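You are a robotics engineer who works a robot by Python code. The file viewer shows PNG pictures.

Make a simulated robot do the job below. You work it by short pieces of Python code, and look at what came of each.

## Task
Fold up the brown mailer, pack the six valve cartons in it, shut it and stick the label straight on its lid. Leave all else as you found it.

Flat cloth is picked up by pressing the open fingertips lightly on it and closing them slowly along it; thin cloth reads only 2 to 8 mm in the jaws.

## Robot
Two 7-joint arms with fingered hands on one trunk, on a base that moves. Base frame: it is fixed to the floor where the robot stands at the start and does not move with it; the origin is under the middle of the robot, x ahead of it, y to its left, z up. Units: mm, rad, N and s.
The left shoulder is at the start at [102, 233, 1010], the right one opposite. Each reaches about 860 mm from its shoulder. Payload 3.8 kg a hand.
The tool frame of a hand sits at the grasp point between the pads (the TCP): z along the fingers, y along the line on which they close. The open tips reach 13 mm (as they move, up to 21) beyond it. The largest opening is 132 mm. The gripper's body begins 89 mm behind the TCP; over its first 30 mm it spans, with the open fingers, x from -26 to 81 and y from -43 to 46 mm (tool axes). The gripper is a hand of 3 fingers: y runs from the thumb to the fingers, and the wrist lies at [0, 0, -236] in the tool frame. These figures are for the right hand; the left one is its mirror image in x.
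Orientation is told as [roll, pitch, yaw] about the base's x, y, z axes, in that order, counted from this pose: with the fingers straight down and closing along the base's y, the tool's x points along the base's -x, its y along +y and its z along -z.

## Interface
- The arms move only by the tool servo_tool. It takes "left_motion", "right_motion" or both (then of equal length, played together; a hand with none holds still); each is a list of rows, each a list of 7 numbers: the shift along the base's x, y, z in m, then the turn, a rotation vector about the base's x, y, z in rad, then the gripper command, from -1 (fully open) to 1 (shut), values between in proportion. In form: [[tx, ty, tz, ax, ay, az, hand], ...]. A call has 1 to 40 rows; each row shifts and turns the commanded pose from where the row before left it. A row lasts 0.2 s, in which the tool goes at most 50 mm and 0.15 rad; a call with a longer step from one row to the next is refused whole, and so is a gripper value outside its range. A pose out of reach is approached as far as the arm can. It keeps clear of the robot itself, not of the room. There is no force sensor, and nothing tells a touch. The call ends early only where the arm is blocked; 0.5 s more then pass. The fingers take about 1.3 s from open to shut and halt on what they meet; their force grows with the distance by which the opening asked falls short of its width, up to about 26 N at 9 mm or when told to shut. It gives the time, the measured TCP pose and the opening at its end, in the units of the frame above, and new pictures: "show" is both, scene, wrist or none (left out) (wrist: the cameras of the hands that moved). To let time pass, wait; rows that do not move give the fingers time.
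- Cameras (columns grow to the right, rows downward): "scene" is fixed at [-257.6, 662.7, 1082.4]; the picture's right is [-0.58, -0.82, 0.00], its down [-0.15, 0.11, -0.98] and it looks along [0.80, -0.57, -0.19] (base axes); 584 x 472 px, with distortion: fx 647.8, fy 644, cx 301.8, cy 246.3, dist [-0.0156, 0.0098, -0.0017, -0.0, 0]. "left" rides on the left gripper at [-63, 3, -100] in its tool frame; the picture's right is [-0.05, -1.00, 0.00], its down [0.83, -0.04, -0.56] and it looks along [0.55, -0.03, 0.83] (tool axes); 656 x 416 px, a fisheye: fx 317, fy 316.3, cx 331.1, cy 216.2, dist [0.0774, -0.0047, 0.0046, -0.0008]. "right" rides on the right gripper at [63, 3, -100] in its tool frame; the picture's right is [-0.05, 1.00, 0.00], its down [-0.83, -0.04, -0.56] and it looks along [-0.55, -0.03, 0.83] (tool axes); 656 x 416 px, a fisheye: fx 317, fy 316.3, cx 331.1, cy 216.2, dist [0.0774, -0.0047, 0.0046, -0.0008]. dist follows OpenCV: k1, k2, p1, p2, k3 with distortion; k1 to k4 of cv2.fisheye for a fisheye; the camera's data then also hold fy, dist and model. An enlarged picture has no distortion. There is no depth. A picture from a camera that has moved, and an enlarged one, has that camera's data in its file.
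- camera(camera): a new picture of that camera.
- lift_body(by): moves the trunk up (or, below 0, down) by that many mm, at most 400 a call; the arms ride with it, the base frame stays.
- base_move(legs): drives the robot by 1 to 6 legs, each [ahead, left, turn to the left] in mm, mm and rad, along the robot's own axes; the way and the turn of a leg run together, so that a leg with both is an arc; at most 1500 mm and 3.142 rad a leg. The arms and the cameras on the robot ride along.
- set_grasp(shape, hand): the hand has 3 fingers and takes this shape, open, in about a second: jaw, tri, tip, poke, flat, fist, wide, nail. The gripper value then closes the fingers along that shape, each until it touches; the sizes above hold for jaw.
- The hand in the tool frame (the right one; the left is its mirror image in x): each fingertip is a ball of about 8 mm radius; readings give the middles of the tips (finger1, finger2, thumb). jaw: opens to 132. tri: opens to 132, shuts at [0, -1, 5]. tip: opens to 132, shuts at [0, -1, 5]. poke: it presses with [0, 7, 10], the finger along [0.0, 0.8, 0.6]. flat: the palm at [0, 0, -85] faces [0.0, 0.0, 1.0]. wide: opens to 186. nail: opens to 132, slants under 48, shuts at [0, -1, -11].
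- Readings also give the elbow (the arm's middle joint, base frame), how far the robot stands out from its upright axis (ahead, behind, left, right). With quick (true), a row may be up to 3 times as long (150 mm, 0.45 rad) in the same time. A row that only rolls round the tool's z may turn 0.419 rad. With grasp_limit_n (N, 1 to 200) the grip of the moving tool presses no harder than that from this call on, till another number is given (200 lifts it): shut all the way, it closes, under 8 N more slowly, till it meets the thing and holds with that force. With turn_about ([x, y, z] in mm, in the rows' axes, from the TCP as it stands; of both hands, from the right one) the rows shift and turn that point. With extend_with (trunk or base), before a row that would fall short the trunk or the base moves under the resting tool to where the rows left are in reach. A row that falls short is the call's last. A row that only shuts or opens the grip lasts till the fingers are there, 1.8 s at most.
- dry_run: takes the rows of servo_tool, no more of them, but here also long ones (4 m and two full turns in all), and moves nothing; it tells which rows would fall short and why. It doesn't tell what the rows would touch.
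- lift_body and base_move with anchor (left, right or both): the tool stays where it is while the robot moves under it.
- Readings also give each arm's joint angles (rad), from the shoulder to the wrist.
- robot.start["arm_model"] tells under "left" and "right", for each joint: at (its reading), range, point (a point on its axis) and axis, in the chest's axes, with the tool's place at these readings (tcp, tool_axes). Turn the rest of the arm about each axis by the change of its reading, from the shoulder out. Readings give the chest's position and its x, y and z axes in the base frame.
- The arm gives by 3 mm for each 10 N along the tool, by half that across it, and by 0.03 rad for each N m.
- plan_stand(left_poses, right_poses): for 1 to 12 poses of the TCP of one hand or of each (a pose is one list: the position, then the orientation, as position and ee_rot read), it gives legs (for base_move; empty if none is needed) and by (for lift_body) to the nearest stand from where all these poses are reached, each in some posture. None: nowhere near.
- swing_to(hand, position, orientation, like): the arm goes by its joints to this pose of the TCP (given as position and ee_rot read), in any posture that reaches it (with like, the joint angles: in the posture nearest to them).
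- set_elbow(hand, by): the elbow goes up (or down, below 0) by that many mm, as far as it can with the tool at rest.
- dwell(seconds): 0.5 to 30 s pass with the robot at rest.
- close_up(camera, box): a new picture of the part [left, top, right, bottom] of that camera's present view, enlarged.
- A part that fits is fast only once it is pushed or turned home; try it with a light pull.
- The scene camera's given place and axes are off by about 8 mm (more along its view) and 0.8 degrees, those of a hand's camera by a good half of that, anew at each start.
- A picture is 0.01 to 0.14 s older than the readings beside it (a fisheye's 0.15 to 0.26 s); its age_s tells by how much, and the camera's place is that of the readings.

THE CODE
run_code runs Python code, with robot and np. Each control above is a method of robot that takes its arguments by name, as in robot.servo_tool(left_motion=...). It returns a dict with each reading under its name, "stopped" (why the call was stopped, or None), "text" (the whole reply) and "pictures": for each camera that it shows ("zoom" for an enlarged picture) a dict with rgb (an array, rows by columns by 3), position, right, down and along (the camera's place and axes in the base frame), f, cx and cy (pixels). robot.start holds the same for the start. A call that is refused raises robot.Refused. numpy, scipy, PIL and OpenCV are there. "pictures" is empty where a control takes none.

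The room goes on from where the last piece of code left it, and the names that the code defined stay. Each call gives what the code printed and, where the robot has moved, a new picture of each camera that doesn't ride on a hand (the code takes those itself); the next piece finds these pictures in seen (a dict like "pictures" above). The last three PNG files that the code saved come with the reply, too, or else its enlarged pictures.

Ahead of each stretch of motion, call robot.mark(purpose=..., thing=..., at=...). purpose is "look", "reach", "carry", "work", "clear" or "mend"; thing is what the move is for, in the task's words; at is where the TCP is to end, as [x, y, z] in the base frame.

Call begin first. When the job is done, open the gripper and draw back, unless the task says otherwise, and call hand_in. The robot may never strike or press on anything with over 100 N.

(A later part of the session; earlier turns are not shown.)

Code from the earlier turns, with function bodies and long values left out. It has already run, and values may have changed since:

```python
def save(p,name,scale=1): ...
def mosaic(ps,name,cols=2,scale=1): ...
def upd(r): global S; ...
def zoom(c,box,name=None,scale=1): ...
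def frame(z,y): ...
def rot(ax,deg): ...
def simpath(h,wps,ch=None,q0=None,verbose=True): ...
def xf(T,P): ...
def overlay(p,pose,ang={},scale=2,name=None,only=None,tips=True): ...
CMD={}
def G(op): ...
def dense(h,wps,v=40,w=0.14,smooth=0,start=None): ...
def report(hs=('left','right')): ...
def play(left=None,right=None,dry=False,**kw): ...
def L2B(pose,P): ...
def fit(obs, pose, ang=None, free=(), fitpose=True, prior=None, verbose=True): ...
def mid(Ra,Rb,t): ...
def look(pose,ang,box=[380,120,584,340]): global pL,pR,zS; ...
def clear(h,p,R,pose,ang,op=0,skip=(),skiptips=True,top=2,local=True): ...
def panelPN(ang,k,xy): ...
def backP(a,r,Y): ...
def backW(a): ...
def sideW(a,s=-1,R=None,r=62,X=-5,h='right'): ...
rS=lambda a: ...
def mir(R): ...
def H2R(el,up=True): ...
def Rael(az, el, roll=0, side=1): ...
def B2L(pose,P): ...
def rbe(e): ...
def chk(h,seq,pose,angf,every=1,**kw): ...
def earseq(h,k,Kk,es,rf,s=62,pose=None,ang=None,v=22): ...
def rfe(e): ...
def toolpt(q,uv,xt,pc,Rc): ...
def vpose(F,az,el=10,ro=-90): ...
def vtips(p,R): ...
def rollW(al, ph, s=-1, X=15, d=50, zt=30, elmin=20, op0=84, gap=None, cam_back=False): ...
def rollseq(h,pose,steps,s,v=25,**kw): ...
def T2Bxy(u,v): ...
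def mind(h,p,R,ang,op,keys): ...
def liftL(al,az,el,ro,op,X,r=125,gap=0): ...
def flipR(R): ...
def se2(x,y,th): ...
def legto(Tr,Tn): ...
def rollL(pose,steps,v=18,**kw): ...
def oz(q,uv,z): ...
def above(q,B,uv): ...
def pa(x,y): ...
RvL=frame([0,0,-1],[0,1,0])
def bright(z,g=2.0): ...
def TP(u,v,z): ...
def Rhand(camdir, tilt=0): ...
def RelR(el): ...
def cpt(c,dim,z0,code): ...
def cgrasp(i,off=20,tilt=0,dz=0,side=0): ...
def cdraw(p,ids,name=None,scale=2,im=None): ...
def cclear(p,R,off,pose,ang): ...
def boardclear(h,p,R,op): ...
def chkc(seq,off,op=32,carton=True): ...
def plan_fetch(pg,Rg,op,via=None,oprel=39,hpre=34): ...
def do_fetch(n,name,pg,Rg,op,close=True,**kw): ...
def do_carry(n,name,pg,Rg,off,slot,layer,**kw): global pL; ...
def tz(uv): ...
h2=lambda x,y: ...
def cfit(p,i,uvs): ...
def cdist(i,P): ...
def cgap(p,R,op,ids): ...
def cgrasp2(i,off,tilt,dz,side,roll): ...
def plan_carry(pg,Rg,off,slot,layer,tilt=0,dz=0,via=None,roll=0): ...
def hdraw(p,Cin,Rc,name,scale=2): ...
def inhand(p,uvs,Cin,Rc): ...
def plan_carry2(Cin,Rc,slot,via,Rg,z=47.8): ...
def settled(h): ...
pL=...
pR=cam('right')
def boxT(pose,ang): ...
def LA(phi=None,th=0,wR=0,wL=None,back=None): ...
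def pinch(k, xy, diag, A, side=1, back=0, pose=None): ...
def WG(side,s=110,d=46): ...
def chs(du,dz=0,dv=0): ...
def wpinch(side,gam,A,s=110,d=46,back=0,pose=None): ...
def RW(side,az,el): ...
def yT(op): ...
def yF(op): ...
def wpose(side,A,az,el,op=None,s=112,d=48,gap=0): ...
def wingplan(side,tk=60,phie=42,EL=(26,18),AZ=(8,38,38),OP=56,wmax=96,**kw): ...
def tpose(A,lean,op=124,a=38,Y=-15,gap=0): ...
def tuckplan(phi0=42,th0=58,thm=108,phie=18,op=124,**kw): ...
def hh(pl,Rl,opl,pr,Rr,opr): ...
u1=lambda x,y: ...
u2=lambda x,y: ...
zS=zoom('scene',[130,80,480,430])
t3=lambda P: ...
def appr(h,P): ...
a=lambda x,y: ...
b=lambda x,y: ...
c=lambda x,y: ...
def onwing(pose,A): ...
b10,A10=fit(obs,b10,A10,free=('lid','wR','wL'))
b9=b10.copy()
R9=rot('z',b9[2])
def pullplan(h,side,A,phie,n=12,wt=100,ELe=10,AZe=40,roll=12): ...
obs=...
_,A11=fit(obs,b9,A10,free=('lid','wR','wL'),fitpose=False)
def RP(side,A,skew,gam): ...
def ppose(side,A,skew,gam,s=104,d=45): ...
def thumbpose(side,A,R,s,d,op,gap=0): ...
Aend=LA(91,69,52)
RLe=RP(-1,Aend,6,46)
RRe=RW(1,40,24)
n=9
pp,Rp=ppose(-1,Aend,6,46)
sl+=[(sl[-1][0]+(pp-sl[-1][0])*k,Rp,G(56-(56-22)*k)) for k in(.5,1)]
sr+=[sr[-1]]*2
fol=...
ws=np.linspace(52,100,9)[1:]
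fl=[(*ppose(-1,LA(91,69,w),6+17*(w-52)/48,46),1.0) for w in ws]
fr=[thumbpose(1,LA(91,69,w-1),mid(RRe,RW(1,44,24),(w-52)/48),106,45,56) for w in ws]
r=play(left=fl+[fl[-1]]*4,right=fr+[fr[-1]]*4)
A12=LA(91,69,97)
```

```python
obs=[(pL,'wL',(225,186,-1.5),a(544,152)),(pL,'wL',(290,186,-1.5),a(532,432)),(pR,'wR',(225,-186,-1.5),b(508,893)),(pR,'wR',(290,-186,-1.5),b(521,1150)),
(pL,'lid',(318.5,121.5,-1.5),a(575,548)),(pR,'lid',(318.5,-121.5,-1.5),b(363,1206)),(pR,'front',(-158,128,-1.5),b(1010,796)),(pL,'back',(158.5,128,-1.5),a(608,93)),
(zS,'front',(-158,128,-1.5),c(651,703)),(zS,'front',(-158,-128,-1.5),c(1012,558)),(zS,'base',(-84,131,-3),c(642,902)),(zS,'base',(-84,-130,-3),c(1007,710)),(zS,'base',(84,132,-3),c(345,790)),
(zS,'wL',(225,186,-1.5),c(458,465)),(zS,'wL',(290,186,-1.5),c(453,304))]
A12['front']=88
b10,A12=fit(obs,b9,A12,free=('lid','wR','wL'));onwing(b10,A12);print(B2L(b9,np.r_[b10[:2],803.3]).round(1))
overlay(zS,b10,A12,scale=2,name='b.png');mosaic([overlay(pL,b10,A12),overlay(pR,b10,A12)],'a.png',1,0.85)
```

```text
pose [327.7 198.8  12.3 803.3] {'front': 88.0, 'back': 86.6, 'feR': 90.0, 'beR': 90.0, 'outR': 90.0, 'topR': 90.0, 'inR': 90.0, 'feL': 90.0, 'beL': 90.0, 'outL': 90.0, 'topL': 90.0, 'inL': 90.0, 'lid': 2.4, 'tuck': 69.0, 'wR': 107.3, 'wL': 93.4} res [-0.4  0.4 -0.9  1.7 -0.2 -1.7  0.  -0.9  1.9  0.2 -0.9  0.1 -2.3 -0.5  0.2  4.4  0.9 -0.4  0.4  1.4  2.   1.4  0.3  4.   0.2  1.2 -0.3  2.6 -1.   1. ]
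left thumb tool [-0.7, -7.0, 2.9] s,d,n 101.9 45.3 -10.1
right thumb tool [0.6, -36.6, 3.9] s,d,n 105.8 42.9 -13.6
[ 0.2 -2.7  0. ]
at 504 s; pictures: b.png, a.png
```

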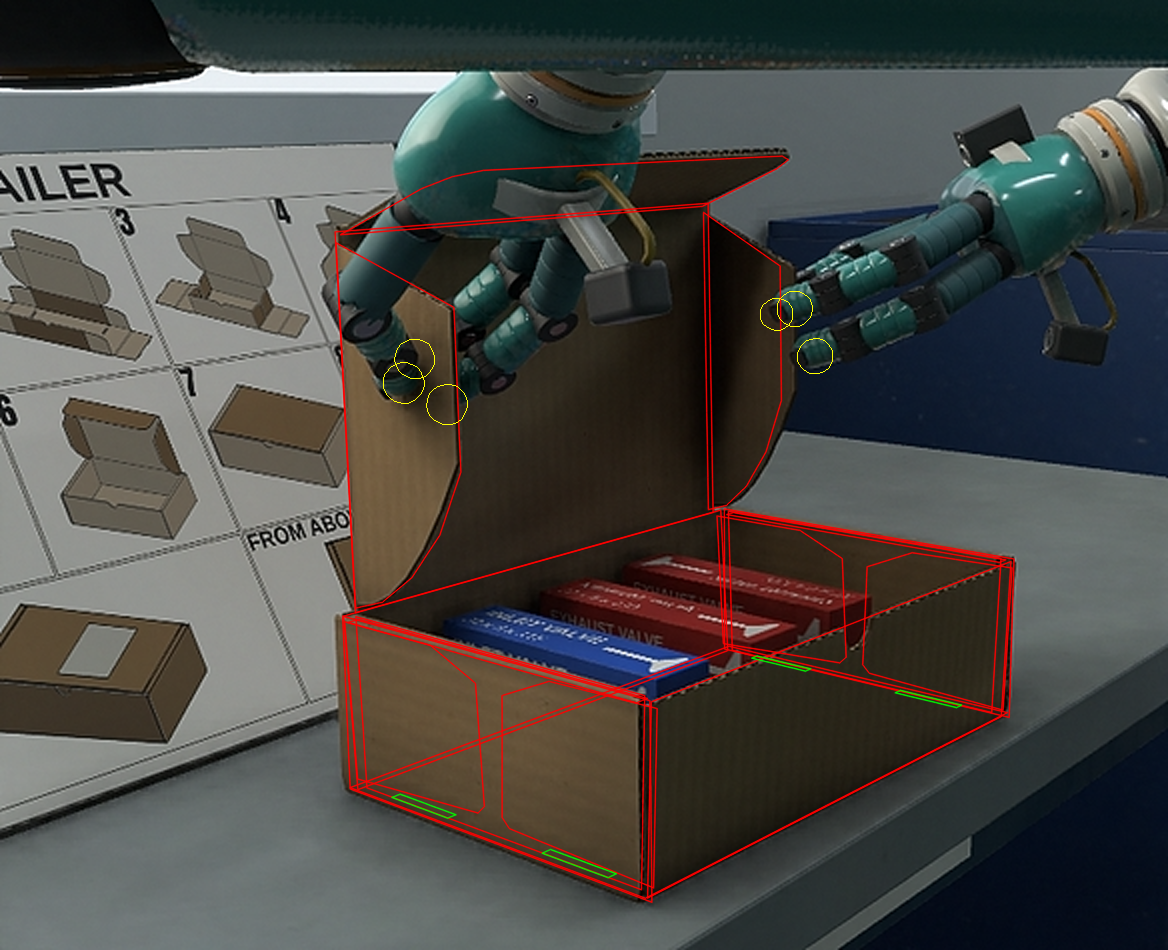

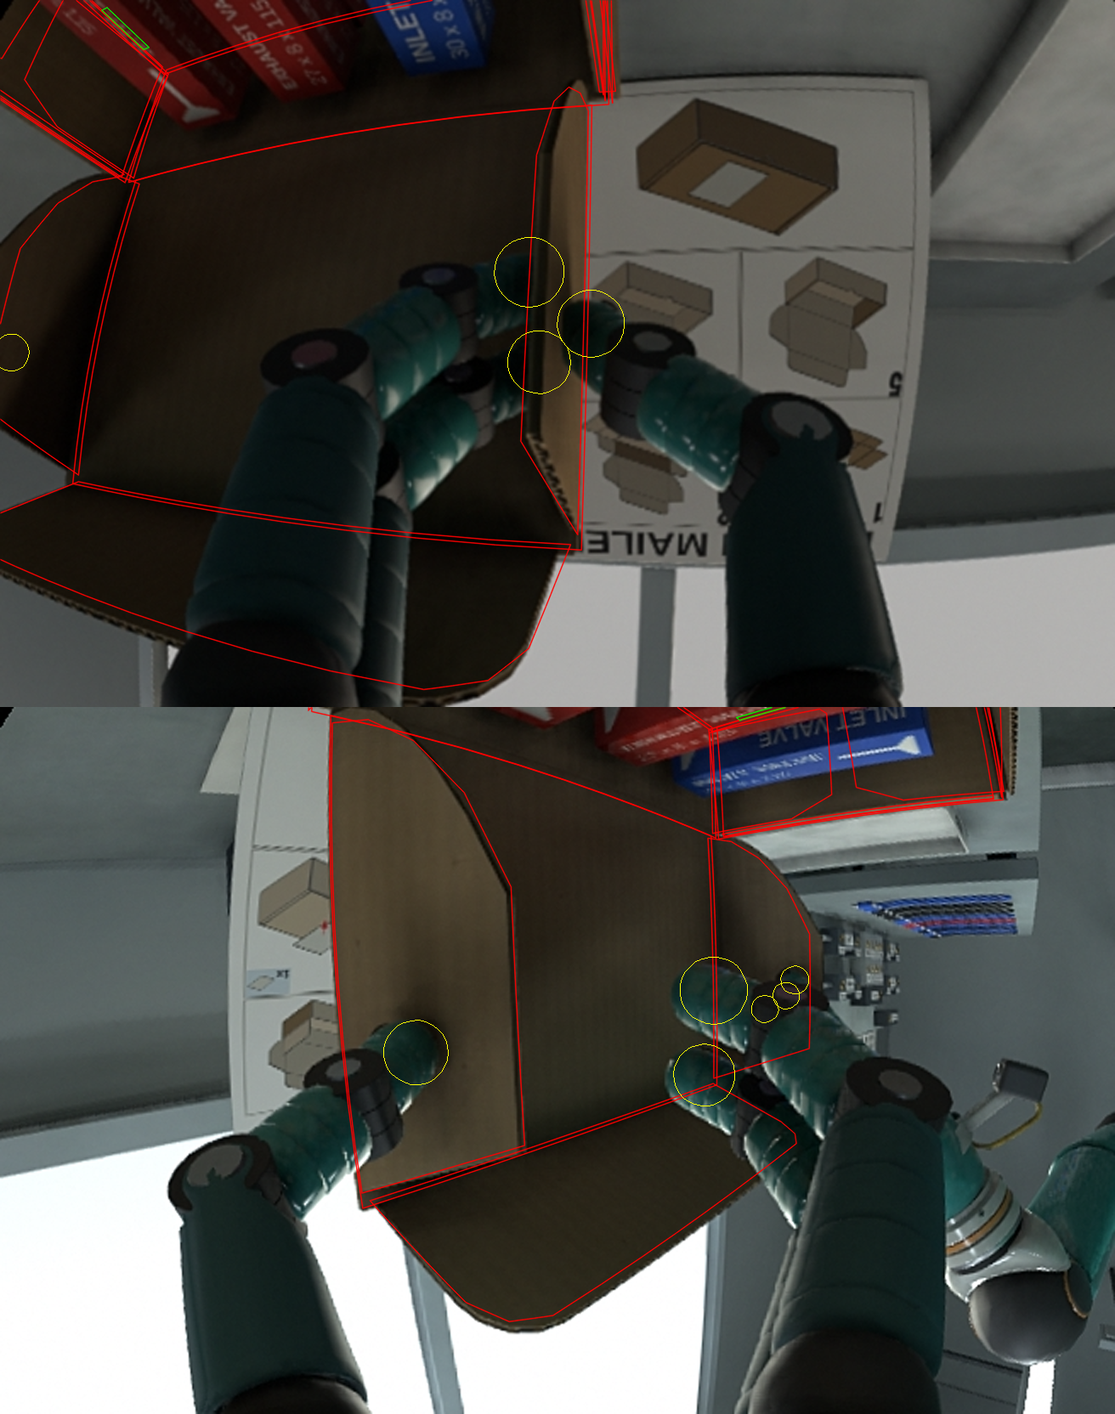

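```python
b9=b10.copy();R9=rot('z',b9[2])
def pullrigid(A,phie,n=12,dw=3,dsk=6):
    p0,R0_,g=CMD['left'];T=boxT(b9,A)['wL'];Pl=(p0-T[:3,3])@T[:3,:3];Rl=T[:3,:3].T@R0_;ph0=180-A['back']-A['lid'];P=[]
    for i in range(1,n+1):
        f=i/n;k=min(1,4*f);ph=ph0+(phie-ph0)*f;B=dict(A);B['back']=A['back']+0.8*min(1,3*f);B['lid']=180-B['back']-ph;B['wL']=A['wL']+dw*k
        T=boxT(b9,B)['wL'];P.append((xf(T,Pl),T[:3,:3]@rot('x',dsk*k)@Rl,g,B))
    return P
QL=pullrigid(A12,46);QR=pullplan('right',1,A12,46,wt=104,ELe=12,AZe=42,roll=10)
print('hand z dir now/after 3 rows',(CMD['left'][1][:,2]@R9).round(2),(QL[2][1][:,2]@R9).round(2))
ok=True
for i in(2,6,9,11):
    o=[clear(h,*Q[i][:2],b9,Q[i][3],op=op,local=False,skip=('wL',),skiptips=('wR',),top=2) for h,Q,op in(('right',QR,56),('left',QL,3))];print(i,B2L(b9,QL[i][0]).round(),o,hh(*QL[i][:2],3,*QR[i][:2],56));ok&=min(x[0][0] for x in o)>8
r=play(left=t3(QL),right=t3(QR),dry=True)
if ok and 'every row' in r['text'] and abs((QL[2][1][:,2]@R9)[1])<abs((CMD['left'][1][:,2]@R9)[1]):
    robot.mark(purpose='work',thing='shut the mailer lid, wings inside the walls',at=QL[-1][0].round().tolist())
    r=play(left=t3(QL[:6]),right=t3(QR[:6]))
    look(b9,QL[5][3],[130,80,480,430])
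```

```text
hand z dir now/after 3 rows [ 0.67 -0.14 -0.73] [ 0.81 -0.03 -0.58]
2 [ 18. 115. 170.] [[(22, 'wR', 'dipT'), (34, 'lid', 'tipT')], [(22, 'tuck', 'pip2+'), (30, 'lid', 'tip2')]] 135
6 [ -4. 115. 150.] [[(21, 'wR', 'dipT'), (34, 'lid', 'tipT')], [(22, 'tuck', 'pip2+'), (30, 'lid', 'tip2')]] 136
9 [-17. 115. 131.] [[(21, 'wR', 'dipT'), (31, 'front', 'tip1+')], [(22, 'tuck', 'pip2+'), (29, 'front', 'cam')]] 137
11 [-24. 115. 117.] [[(14, 'front', 'tip1+'), (21, 'wR', 'dipT')], [(21, 'front', 'pip1+'), (22, 'tuck', 'pip2+')]] 137
12 rows; dry: every row is in reach
left fingertips at the last pose, as now bent (base frame): [[286.0, 301.0, 907.0], [287.0, 303.0, 931.0], [282.0, 315.0, 920.0]]
right fingertips at the last pose, as now bent (base frame): [[272.0, 107.0, 898.0], [271.0, 114.0, 921.0], [335.0, 77.0, 922.0]]
left [303.9 312.6 962.8] meas-cmd [-0.   0.8  4.2] rot [-0.1 -0.4  0.1] open 0.0 q [ 1.5   1.   -1.27  2.39  0.18 -1.57  0.02] elb [  12.  560. 1077.]
right [324.4  94.5 957.7] meas-cmd [-2.1 -0.8  0.1] rot [ 0.1 -0.1  0.1] open 55.2 q [ 0.6   1.23 -0.42  2.42 -2.63  0.58  2.21] elb [ 143. -390. 1002.]
t 505.7 stopped: None
at 506 s; pictures: scene, a.png, b.png
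```

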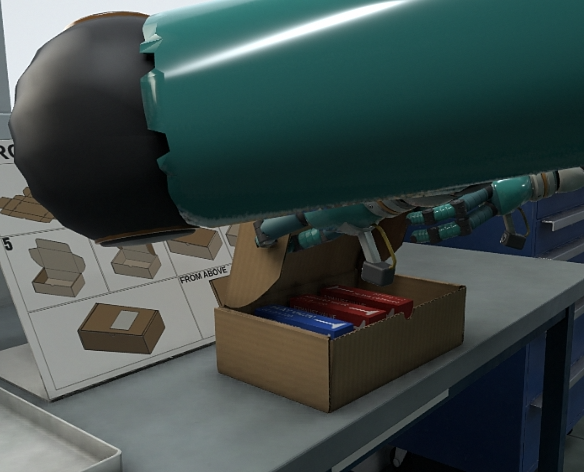

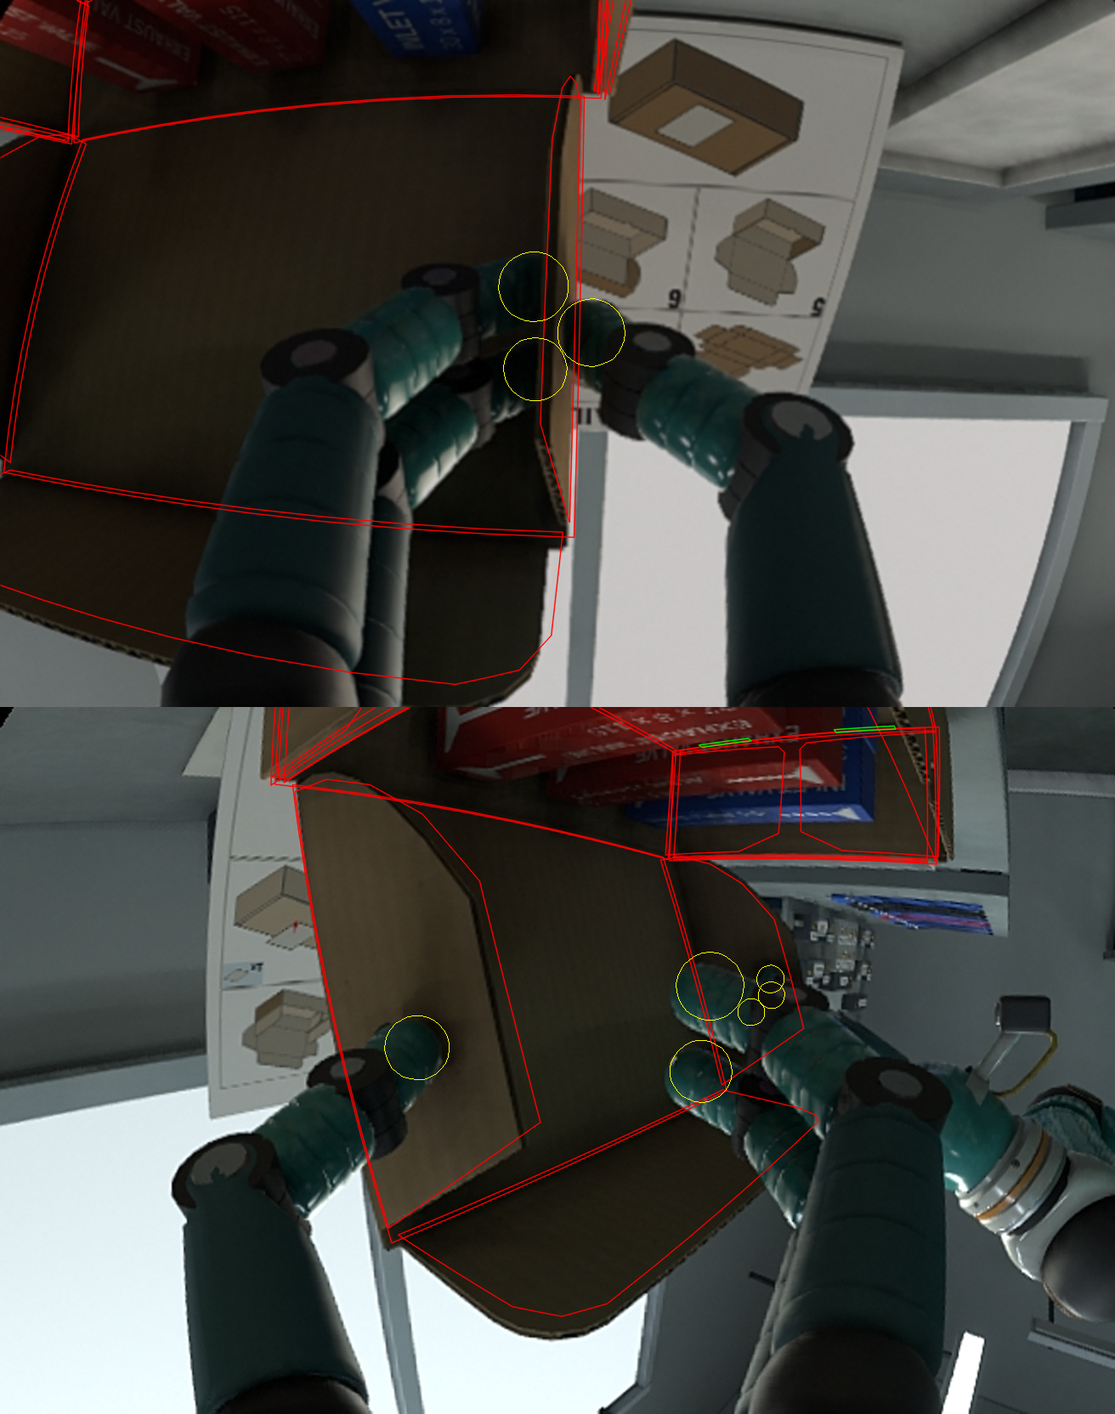

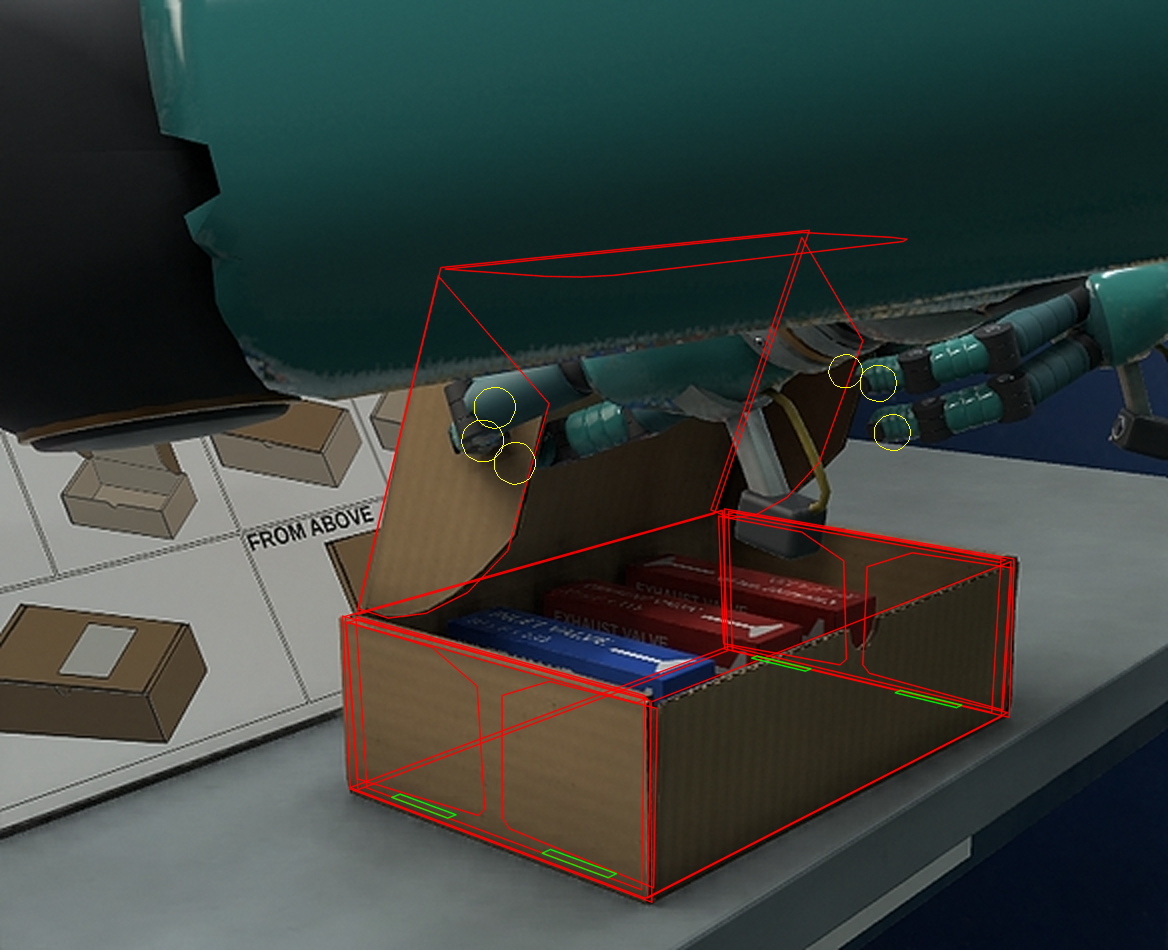

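```python
zL=zoom('left',[300,0,400,100]);zR=zoom('right',[140,0,260,120]);zS2=zoom('scene',[205,270,285,335])
mosaic([bright(zL['rgb']) if False else zL['rgb'],zR['rgb']],'a.png',2,1.2);save(zS2,'b.png',1.5)
print((settled('left')-CMD['left'][0]).round(1))
```

```text
[-0.3 -0.1  5. ]
at 506 s; pictures: a.png, b.png
```

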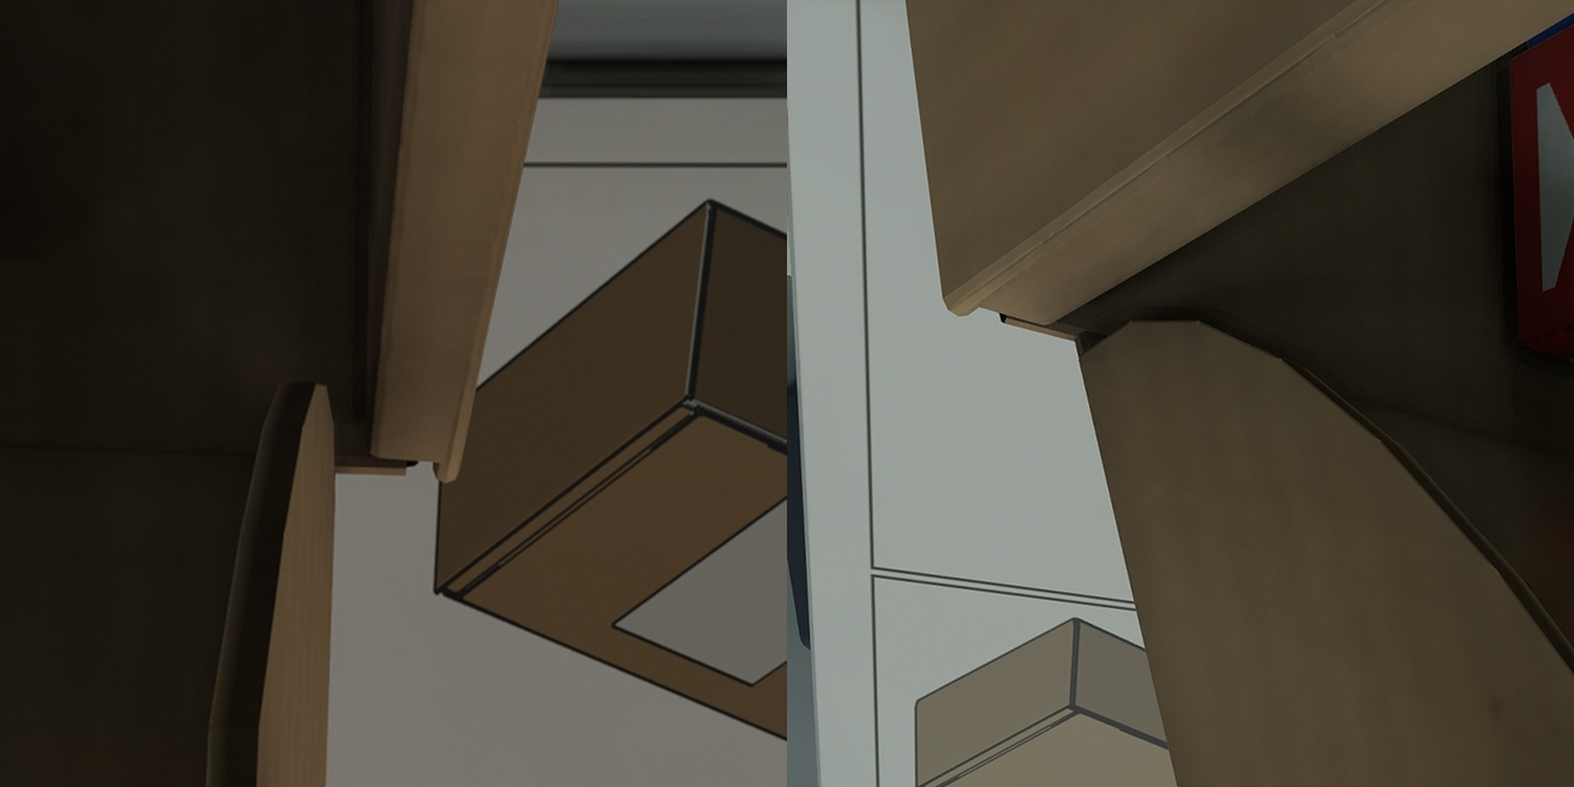

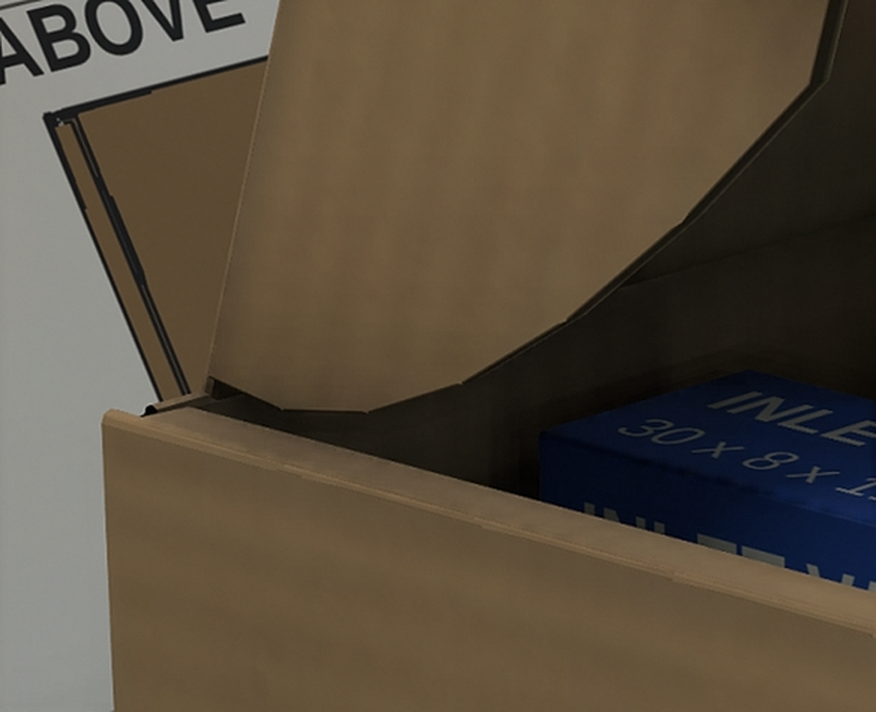

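```python
r=play(left=t3(QL[6:]),right=t3(QR[6:]))
print((settled('left')-CMD['left'][0]).round(1))
look(b9,QL[-1][3],[170,190,490,462])
```

```text
left [279.4 306.6 924.6] meas-cmd [-0.6  0.1  4.7] rot [-0.1 -0.5 -0.3] open 0.0 q [ 1.3   0.9  -1.54  2.32 -0.62 -1.64  0.15] elb [  -7.  550. 1001.]
right [300.5  87.9 917.8] meas-cmd [-1.  -1.1  0.4] rot [0.1 0.  0. ] open 55.8 q [ 0.34  1.01 -0.33  2.4  -2.71  0.45  1.88] elb [  74. -386.  928.]
t 507.5 stopped: None
[ 0.2 -0.1  5.3]
at 507 s; pictures: scene, a.png, b.png
```

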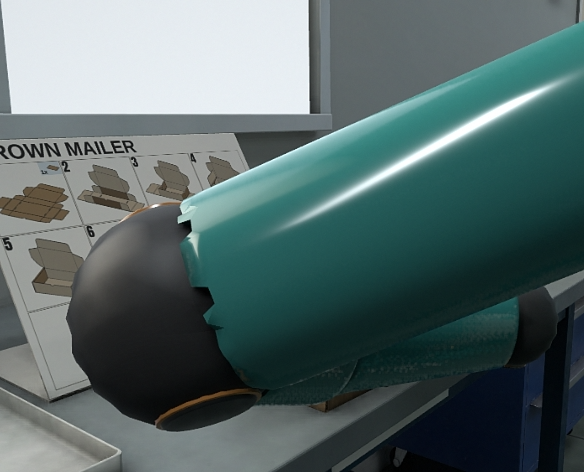

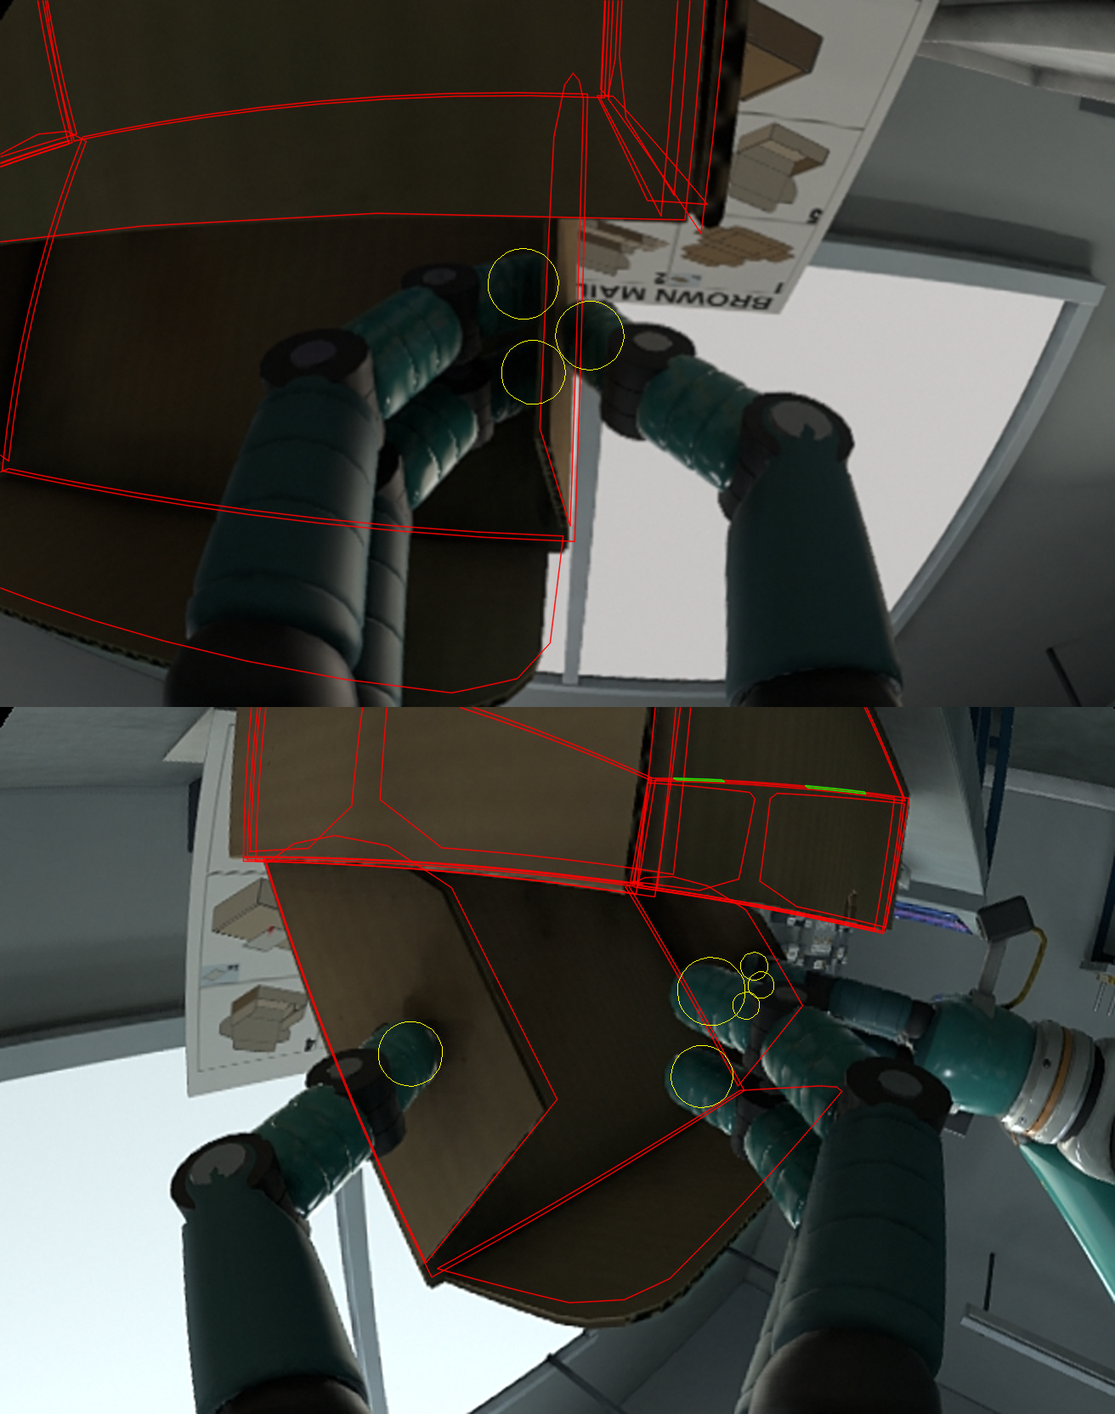

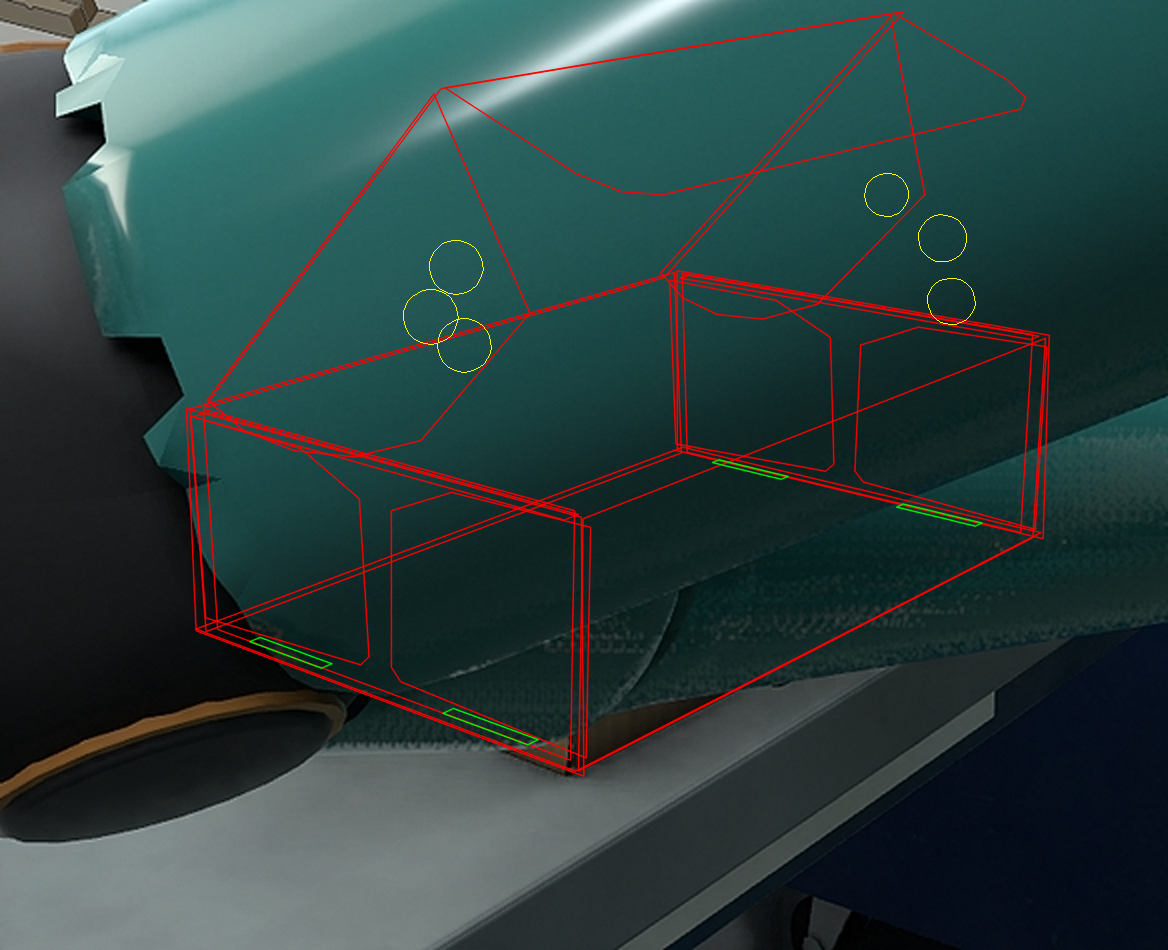

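```python
A13=QL[-1][3];A13r=QR[-1][3]
QL2=pullrigid(A13,38,n=3,dw=-3,dsk=-5);QR2=pullplan('right',1,A13r,39,n=3,wt=99,ELe=10,AZe=42,roll=3)
QL2=[(p,rot(R9[:,1],2.0*(i+1))@R,g,B) for i,(p,R,g,B) in enumerate(QL2)]
for i in(0,2):
    o=[clear(h,*Q[i][:2],b9,Q[i][3],op=op,local=False,skip=('wL',),skiptips=('wR',),top=3) for h,Q,op in(('right',QR2,56),('left',QL2,3))];print(i,B2L(b9,QL2[i][0]).round(),(QL2[i][1][:,2]@R9).round(2),o)
ok=min(x[0][0] for x in o)>7
r=play(left=t3(QL2),right=t3(QR2),dry=True)
if ok and 'every row' in r['text']:
    r=play(left=t3(QL2),right=t3(QR2));upd(robot.dwell(seconds=4));report()
    look(b9,QL2[-1][3],[170,190,490,462])
```

```text
0 [-27. 118. 111.] [ 0.99 -0.13 -0.03] [[(12, 'front', 'tip1+'), (22, 'wR', 'dipT'), (26, 'tuck', 'dip2+')], [(12, 'front', 'pip1+'), (19, 'inL', 'tip1'), (19, 'topL', 'tip1')]]
2 [-30. 118. 101.] [ 0.99 -0.13 -0.01] [[(9, 'front', 'tip1'), (13, 'tuck', 'dip2+'), (21, 'inR', 'tipT')], [(1, 'front', 'pip1+'), (11, 'inL', 'tip1'), (11, 'topL', 'tip1')]]
3 rows; dry: every row is in reach
left fingertips at the last pose, as now bent (base frame): [[279.0, 303.0, 891.0], [280.0, 301.0, 915.0], [276.0, 316.0, 905.0]]
right fingertips at the last pose, as now bent (base frame): [[266.0, 106.0, 893.0], [267.0, 110.0, 916.0], [330.0, 72.0, 908.0]]
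at 507 s; pictures: scene
```

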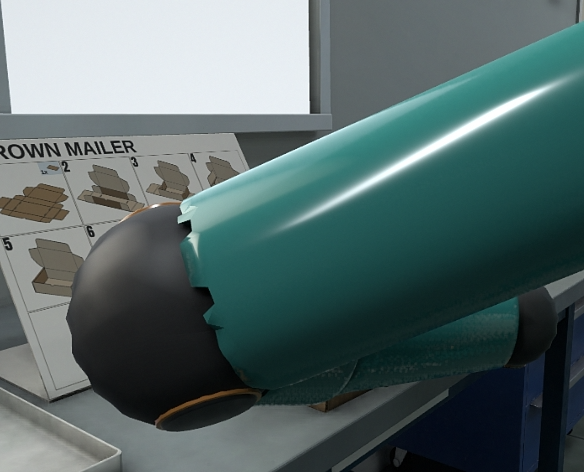

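```python
QL2=pullrigid(A13,41,n=2,dw=-3,dsk=-5);QR2=pullplan('right',1,A13r,42,n=2,wt=99,ELe=11,AZe=42,roll=6)
QL2=[(p,rot(R9[:,1],2.0*(i+1))@R,g,B) for i,(p,R,g,B) in enumerate(QL2)]
o=[clear(h,*Q[-1][:2],b9,Q[-1][3],op=op,local=False,skip=('wL',),skiptips=('wR',),top=2) for h,Q,op in(('right',QR2,56),('left',QL2,3))];print(o)
if min(x[0][0] for x in o)>5:
    r=play(left=t3(QL2),right=t3(QR2));upd(robot.dwell(seconds=4));report()
    look(b9,QL2[-1][3],[170,190,490,462])
```

```text
[[(11, 'front', 'tip1+'), (21, 'tuck', 'dip2+')], [(7, 'front', 'pip1+'), (15, 'inL', 'tip1')]]
left [274.  308.2 915.2] meas-cmd [-1.1  0.1  5.1] rot [-0.4 -0.7  0.2] open 0.0 q [ 1.3   0.98 -1.61  2.32 -0.7  -1.53  0.14] elb [ -18.  567. 1013.]
right [297.7  85.  911.8] meas-cmd [-0.8 -0.1  0.2] rot [ 0.1 -0.2 -0. ] open 55.3 q [ 0.28  0.96 -0.3   2.39 -2.66  0.42  1.84] elb [  59. -386.  918.]
t 508.3 stopped: None
left [273.9 308.1 914.8] meas-cmd [-1.2 -0.   4.7] rot [-0.5 -0.7 -0.2] open 0.0 q [ 1.3   0.98 -1.61  2.32 -0.7  -1.53  0.14] elb [ -18.  567. 1013.]
right [297.8  85.4 911.8] meas-cmd [-0.7  0.3  0.2] rot [ 0.  -0.2  0.1] open 56.1 q [ 0.28  0.96 -0.3   2.39 -2.66  0.42  1.84] elb [  59. -386.  918.]
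t 512.3 stopped: None
at 512 s; pictures: scene, a.png, b.png
```

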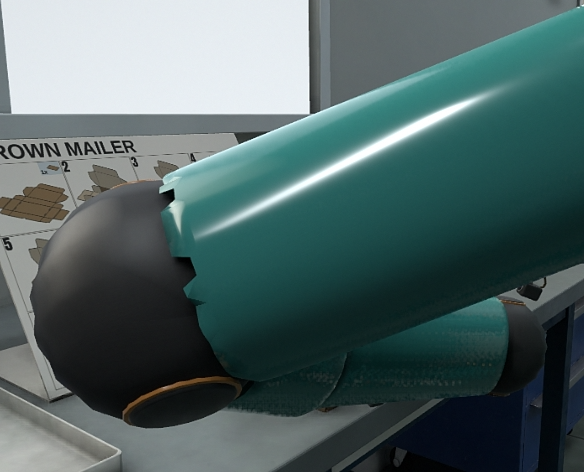

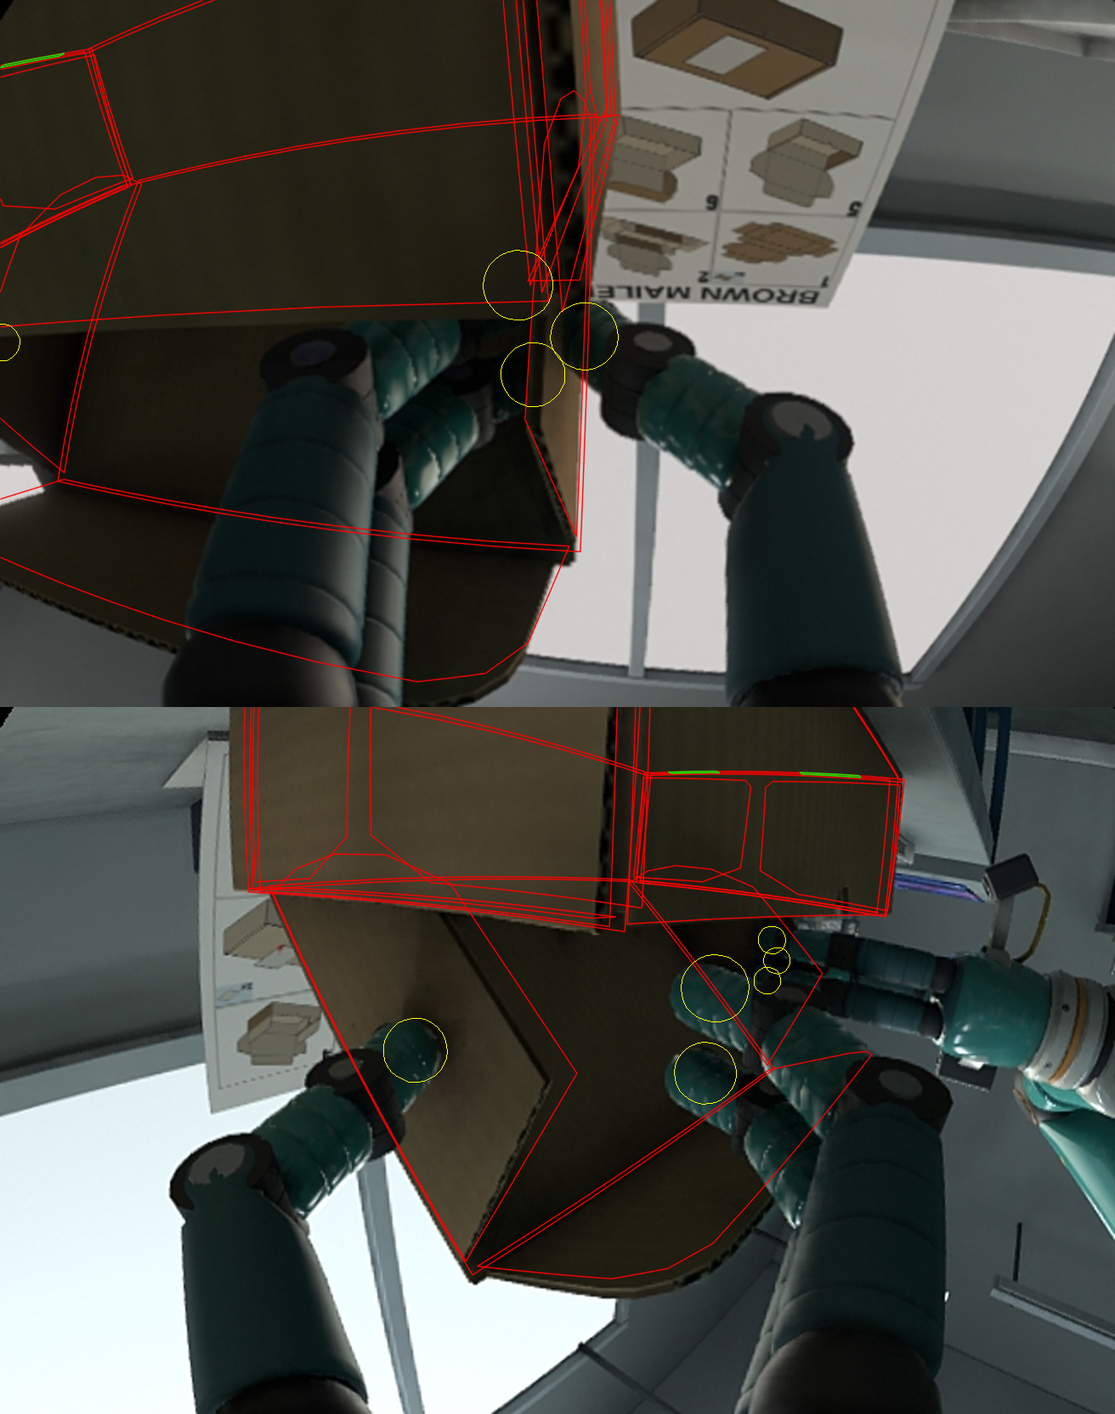

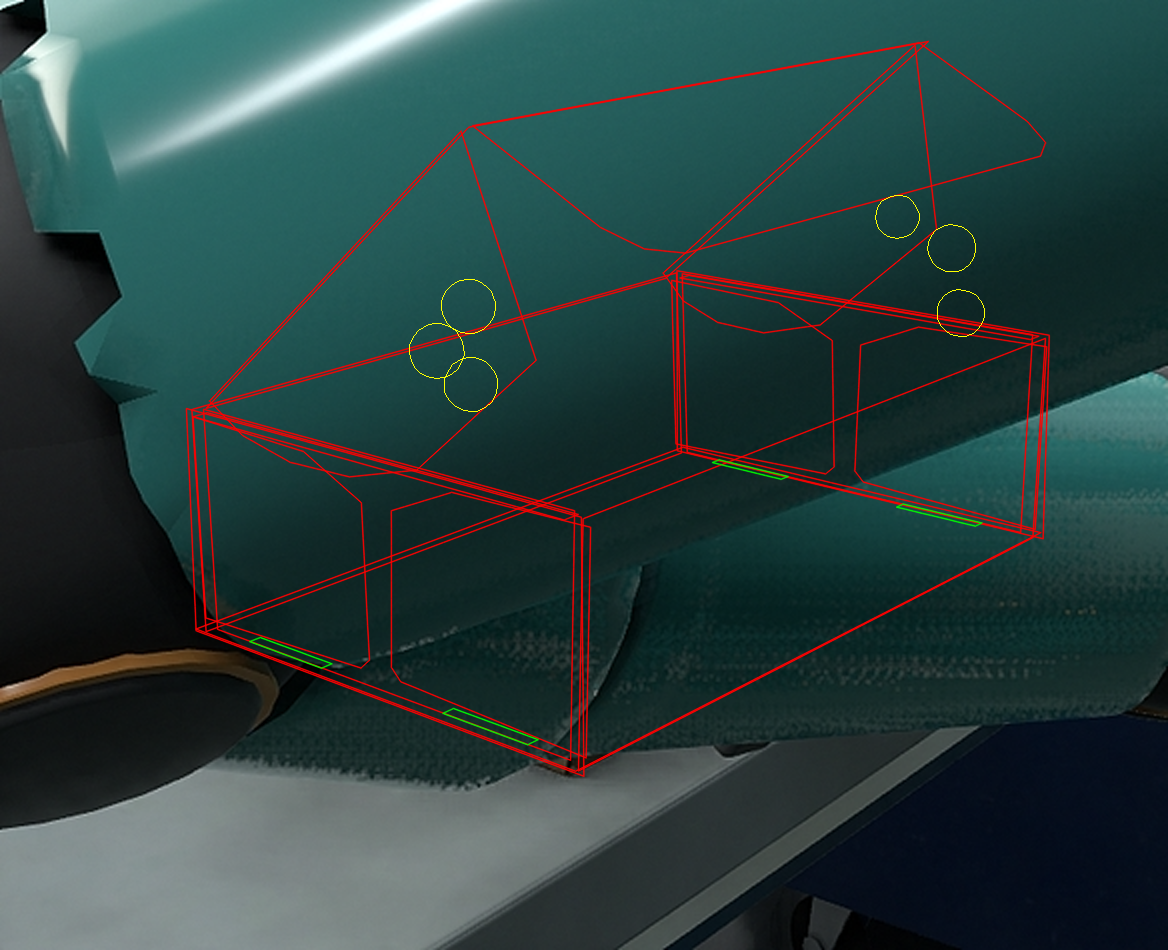

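```python
OPT=64
def tpose(A,a=38,Y=5,gf=0,gt=0,op=OPT):
    Ts=boxT(b9,A);F=xf(Ts['tuck'],np.array([318.5+a,Y,-10.5-gf]));L=Ts['lid'];Fl=(F-L[:3,3])@L[:3,:3]
    D=yF(op)-yT(op);zt=-11.0-gt;Tl=np.array([Fl[0]-np.sqrt(D*D-(Fl[2]-zt)**2),Y,zt]);Tt=xf(L,Tl)
    y=(F-Tt)/D;x=-R9[:,1];z=np.cross(x,y);R=np.stack([x,y,z],1)
    return F-R@np.array([0,yF(op),4.5]),R,G(op)
for ph,th in((44,69),(43,90),(42,112),(30,112),(18,112),(14,108)):
    A=LA(ph,th,90);p,R,g=tpose(A);print(ph,th,B2L(b9,p).round(),(R[:,2]@R9).round(2),clear('right',p,R,b9,A,op=OPT,local=False,skiptips=('tuck','lid'),top=3),'tip',B2L(b9,xf(boxT(b9,A)['tuck'],np.array([387.5,0,-3.]))).round())
def blockpose(gap=1.0,Y=-5,z=48):
    R=R9@rot('x',-30)@rot('y',-3)@RvL;A=LA(44,69,90)
    for X in np.arange(130,95,-.5):
        p=L2B(b9,(X,Y,z))
        if clear('left',p,R,b9,A,op=3,local=False,skiptips=False,top=1)[0][0]<=gap: break
    return p,R
pblk,Rblk=blockpose();print(B2L(b9,pblk).round(1),clear('left',pblk,Rblk,b9,LA(44,69,90),op=3,local=False,skiptips=False,top=3),boardclear('left',pblk,Rblk,3),hh(pblk,Rblk,3,*tpose(LA(44,69,90))[:2],OPT))
A14=LA(44,69,90)
Yv=R9[:,1];Xv=R9[:,0];Z=np.array([0,0,1.])
p,R,g=CMD['left'];pl=p+Yv*4
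sl=[(p+Yv*2,R,1.0),(pl,R,1.0),(pl,R,G(26)),(pl,R,G(26))]
sl+=dense('left',[(pl-R[:,2]*22+Z*2,R,G(26),22),(pl-R[:,2]*52+Z*6+Yv*4,R,G(22),32)],start=sl[-1])
pre=pblk+Xv*12
sl+=dense('left',[(L2B(b9,(-80,185,128)),mid(R,Rblk,.22),G(14)),(L2B(b9,(0,205,150)),mid(R,Rblk,.55),G(6)),(L2B(b9,(100,160,145)),mid(R,Rblk,.92),G(4)),(L2B(b9,(122,55,112)),Rblk,G(4)),(pre,Rblk,G(4),30)],v=44,w=.147,smooth=2,start=sl[-1])
p,R,g=CMD['right'];ps_,Rs,_=tpose(A14,gf=22,gt=26)
sr=dense('right',[(p-Yv*7,R,g,7),(p-Yv*22-Xv*2+Z*2,R,g,15),(p-Yv*62-Xv*4+Z*8,R,g,24)])
sr+=[sr[-1]]*2
sr+=dense('right',[(L2B(b9,(-62,-200,170)),mid(R,Rs,.25),G(OPT)),(L2B(b9,(-55,-150,240)),mid(R,Rs,.6),G(OPT)),(L2B(b9,(-48,-50,240)),mid(R,Rs,.92),G(OPT)),(ps_,Rs,G(OPT),26)],v=34,w=.125,smooth=2,start=sr[-1])
for h,s in(('left',sl),('right',sr)):
    print(h,len(s),[clear(h,p,R,b9,A14,op=max(3,(1-g)*66),local=False,skiptips=False,top=1)[0][:2] for p,R,g in s[2:]],min(boardclear(h,p,R,(1-g)*66) for p,R,g in s))
r=play(left=sl,right=sr,dry=True)
```

```text
44 69 [-26.   5. 173.] [-0.23 -0.   -0.97] [(21, 'lid', 'dipT'), (21, 'tuck', 'dip1'), (96, 'wR', 'cam')] tip [-91.  -0. 158.]
43 90 [-22.   5. 161.] [-0.13  0.   -0.99] [(18, 'tuck', 'dip1'), (21, 'lid', 'dipT'), (82, 'front', 'tip1')] tip [-78.  -0. 134.]
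42 112 [-13.   5. 149.] [-0.1   0.   -0.99] [(12, 'tuck', 'dip1'), (16, 'lid', 'dip1+'), (72, 'front', 'tip1')] tip [-57.   0. 117.]
30 112 [-26.   5. 127.] [ 0.11  0.   -0.99] [(12, 'tuck', 'dip1'), (16, 'lid', 'dip1+'), (39, 'front', 'tip1')] tip [-63.   0.  86.]
18 112 [-35.   5. 102.] [ 0.31  0.   -0.95] [(8, 'front', 'tip1'), (12, 'tuck', 'dip2'), (16, 'lid', 'dip1+')] tip [-62.   0.  55.]
14 108 [-39.   5.  94.] [ 0.38 -0.   -0.92] [(0, 'front', 'tip1+'), (13, 'tuck', 'dip2'), (19, 'lid', 'dip1+')] tip [-65.   0.  44.]
[113.5  -5.   48. ] [(1, 'back', 'pip2+'), (1, 'lid', 'pip2+'), (35, 'table', 'tip2')] (27, 'cam') 51
left 30 [(7, 'front'), (7, 'front'), (8, 'front'), (10, 'front'), (17, 'front'), (17, 'outL'), (22, 'outL'), (33, 'outL'), (43, 'wL'), (46, 'wL'), (47, 'wL'), (50, 'wL'), (55, 'wL'), (59, 'wL'), (61, 'wL'), (59, 'wL'), (55, 'lid'), (51, 'lid'), (49, 'lid'), (48, 'lid'), (47, 'lid'), (42, 'lid'), (33, 'lid'), (30, 'lid'), (24, 'back'), (16, 'back'), (14, 'back'), (13, 'back')] (16, 'cam')
right 22 [(12, 'front'), (14, 'inR'), (19, 'outR'), (19, 'outR'), (19, 'outR'), (33, 'tuck'), (36, 'tuck'), (41, 'tuck'), (42, 'tuck'), (43, 'tuck'), (46, 'tuck'), (51, 'tuck'), (53, 'tuck'), (51, 'lid'), (51, 'lid'), (50, 'lid'), (46, 'lid'), (40, 'lid'), (33, 'lid'), (22, 'tuck')] (213, 'tipT')
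30 rows; dry: left hand would fall short: row 26 (row 26: joint 3, 5 at its end (1 is at the shoulder); short by 9.0 mm and 0.035 rad; another posture of the arm reaches the last pose; with extend_with the robot looks for a place from which the rows are in reach)
right hand would fall short: row 18, 19, 20, 21, 22 (row 18: joint 2 at its end (1 is at the shoulder); short by 10.0 mm and 0.052 rad; another posture of the arm reaches the last pose; with extend_with the robot looks for a place from which the rows are in reach)
left fingertips at the last pose, as now bent (base frame): [[463.0, 229.0, 844.0], [440.0, 221.0, 844.0], [453.0, 214.0, 852.0]]
right fingertips at the last pose, as now bent (base fr
at 512 s; pictures: scene
```

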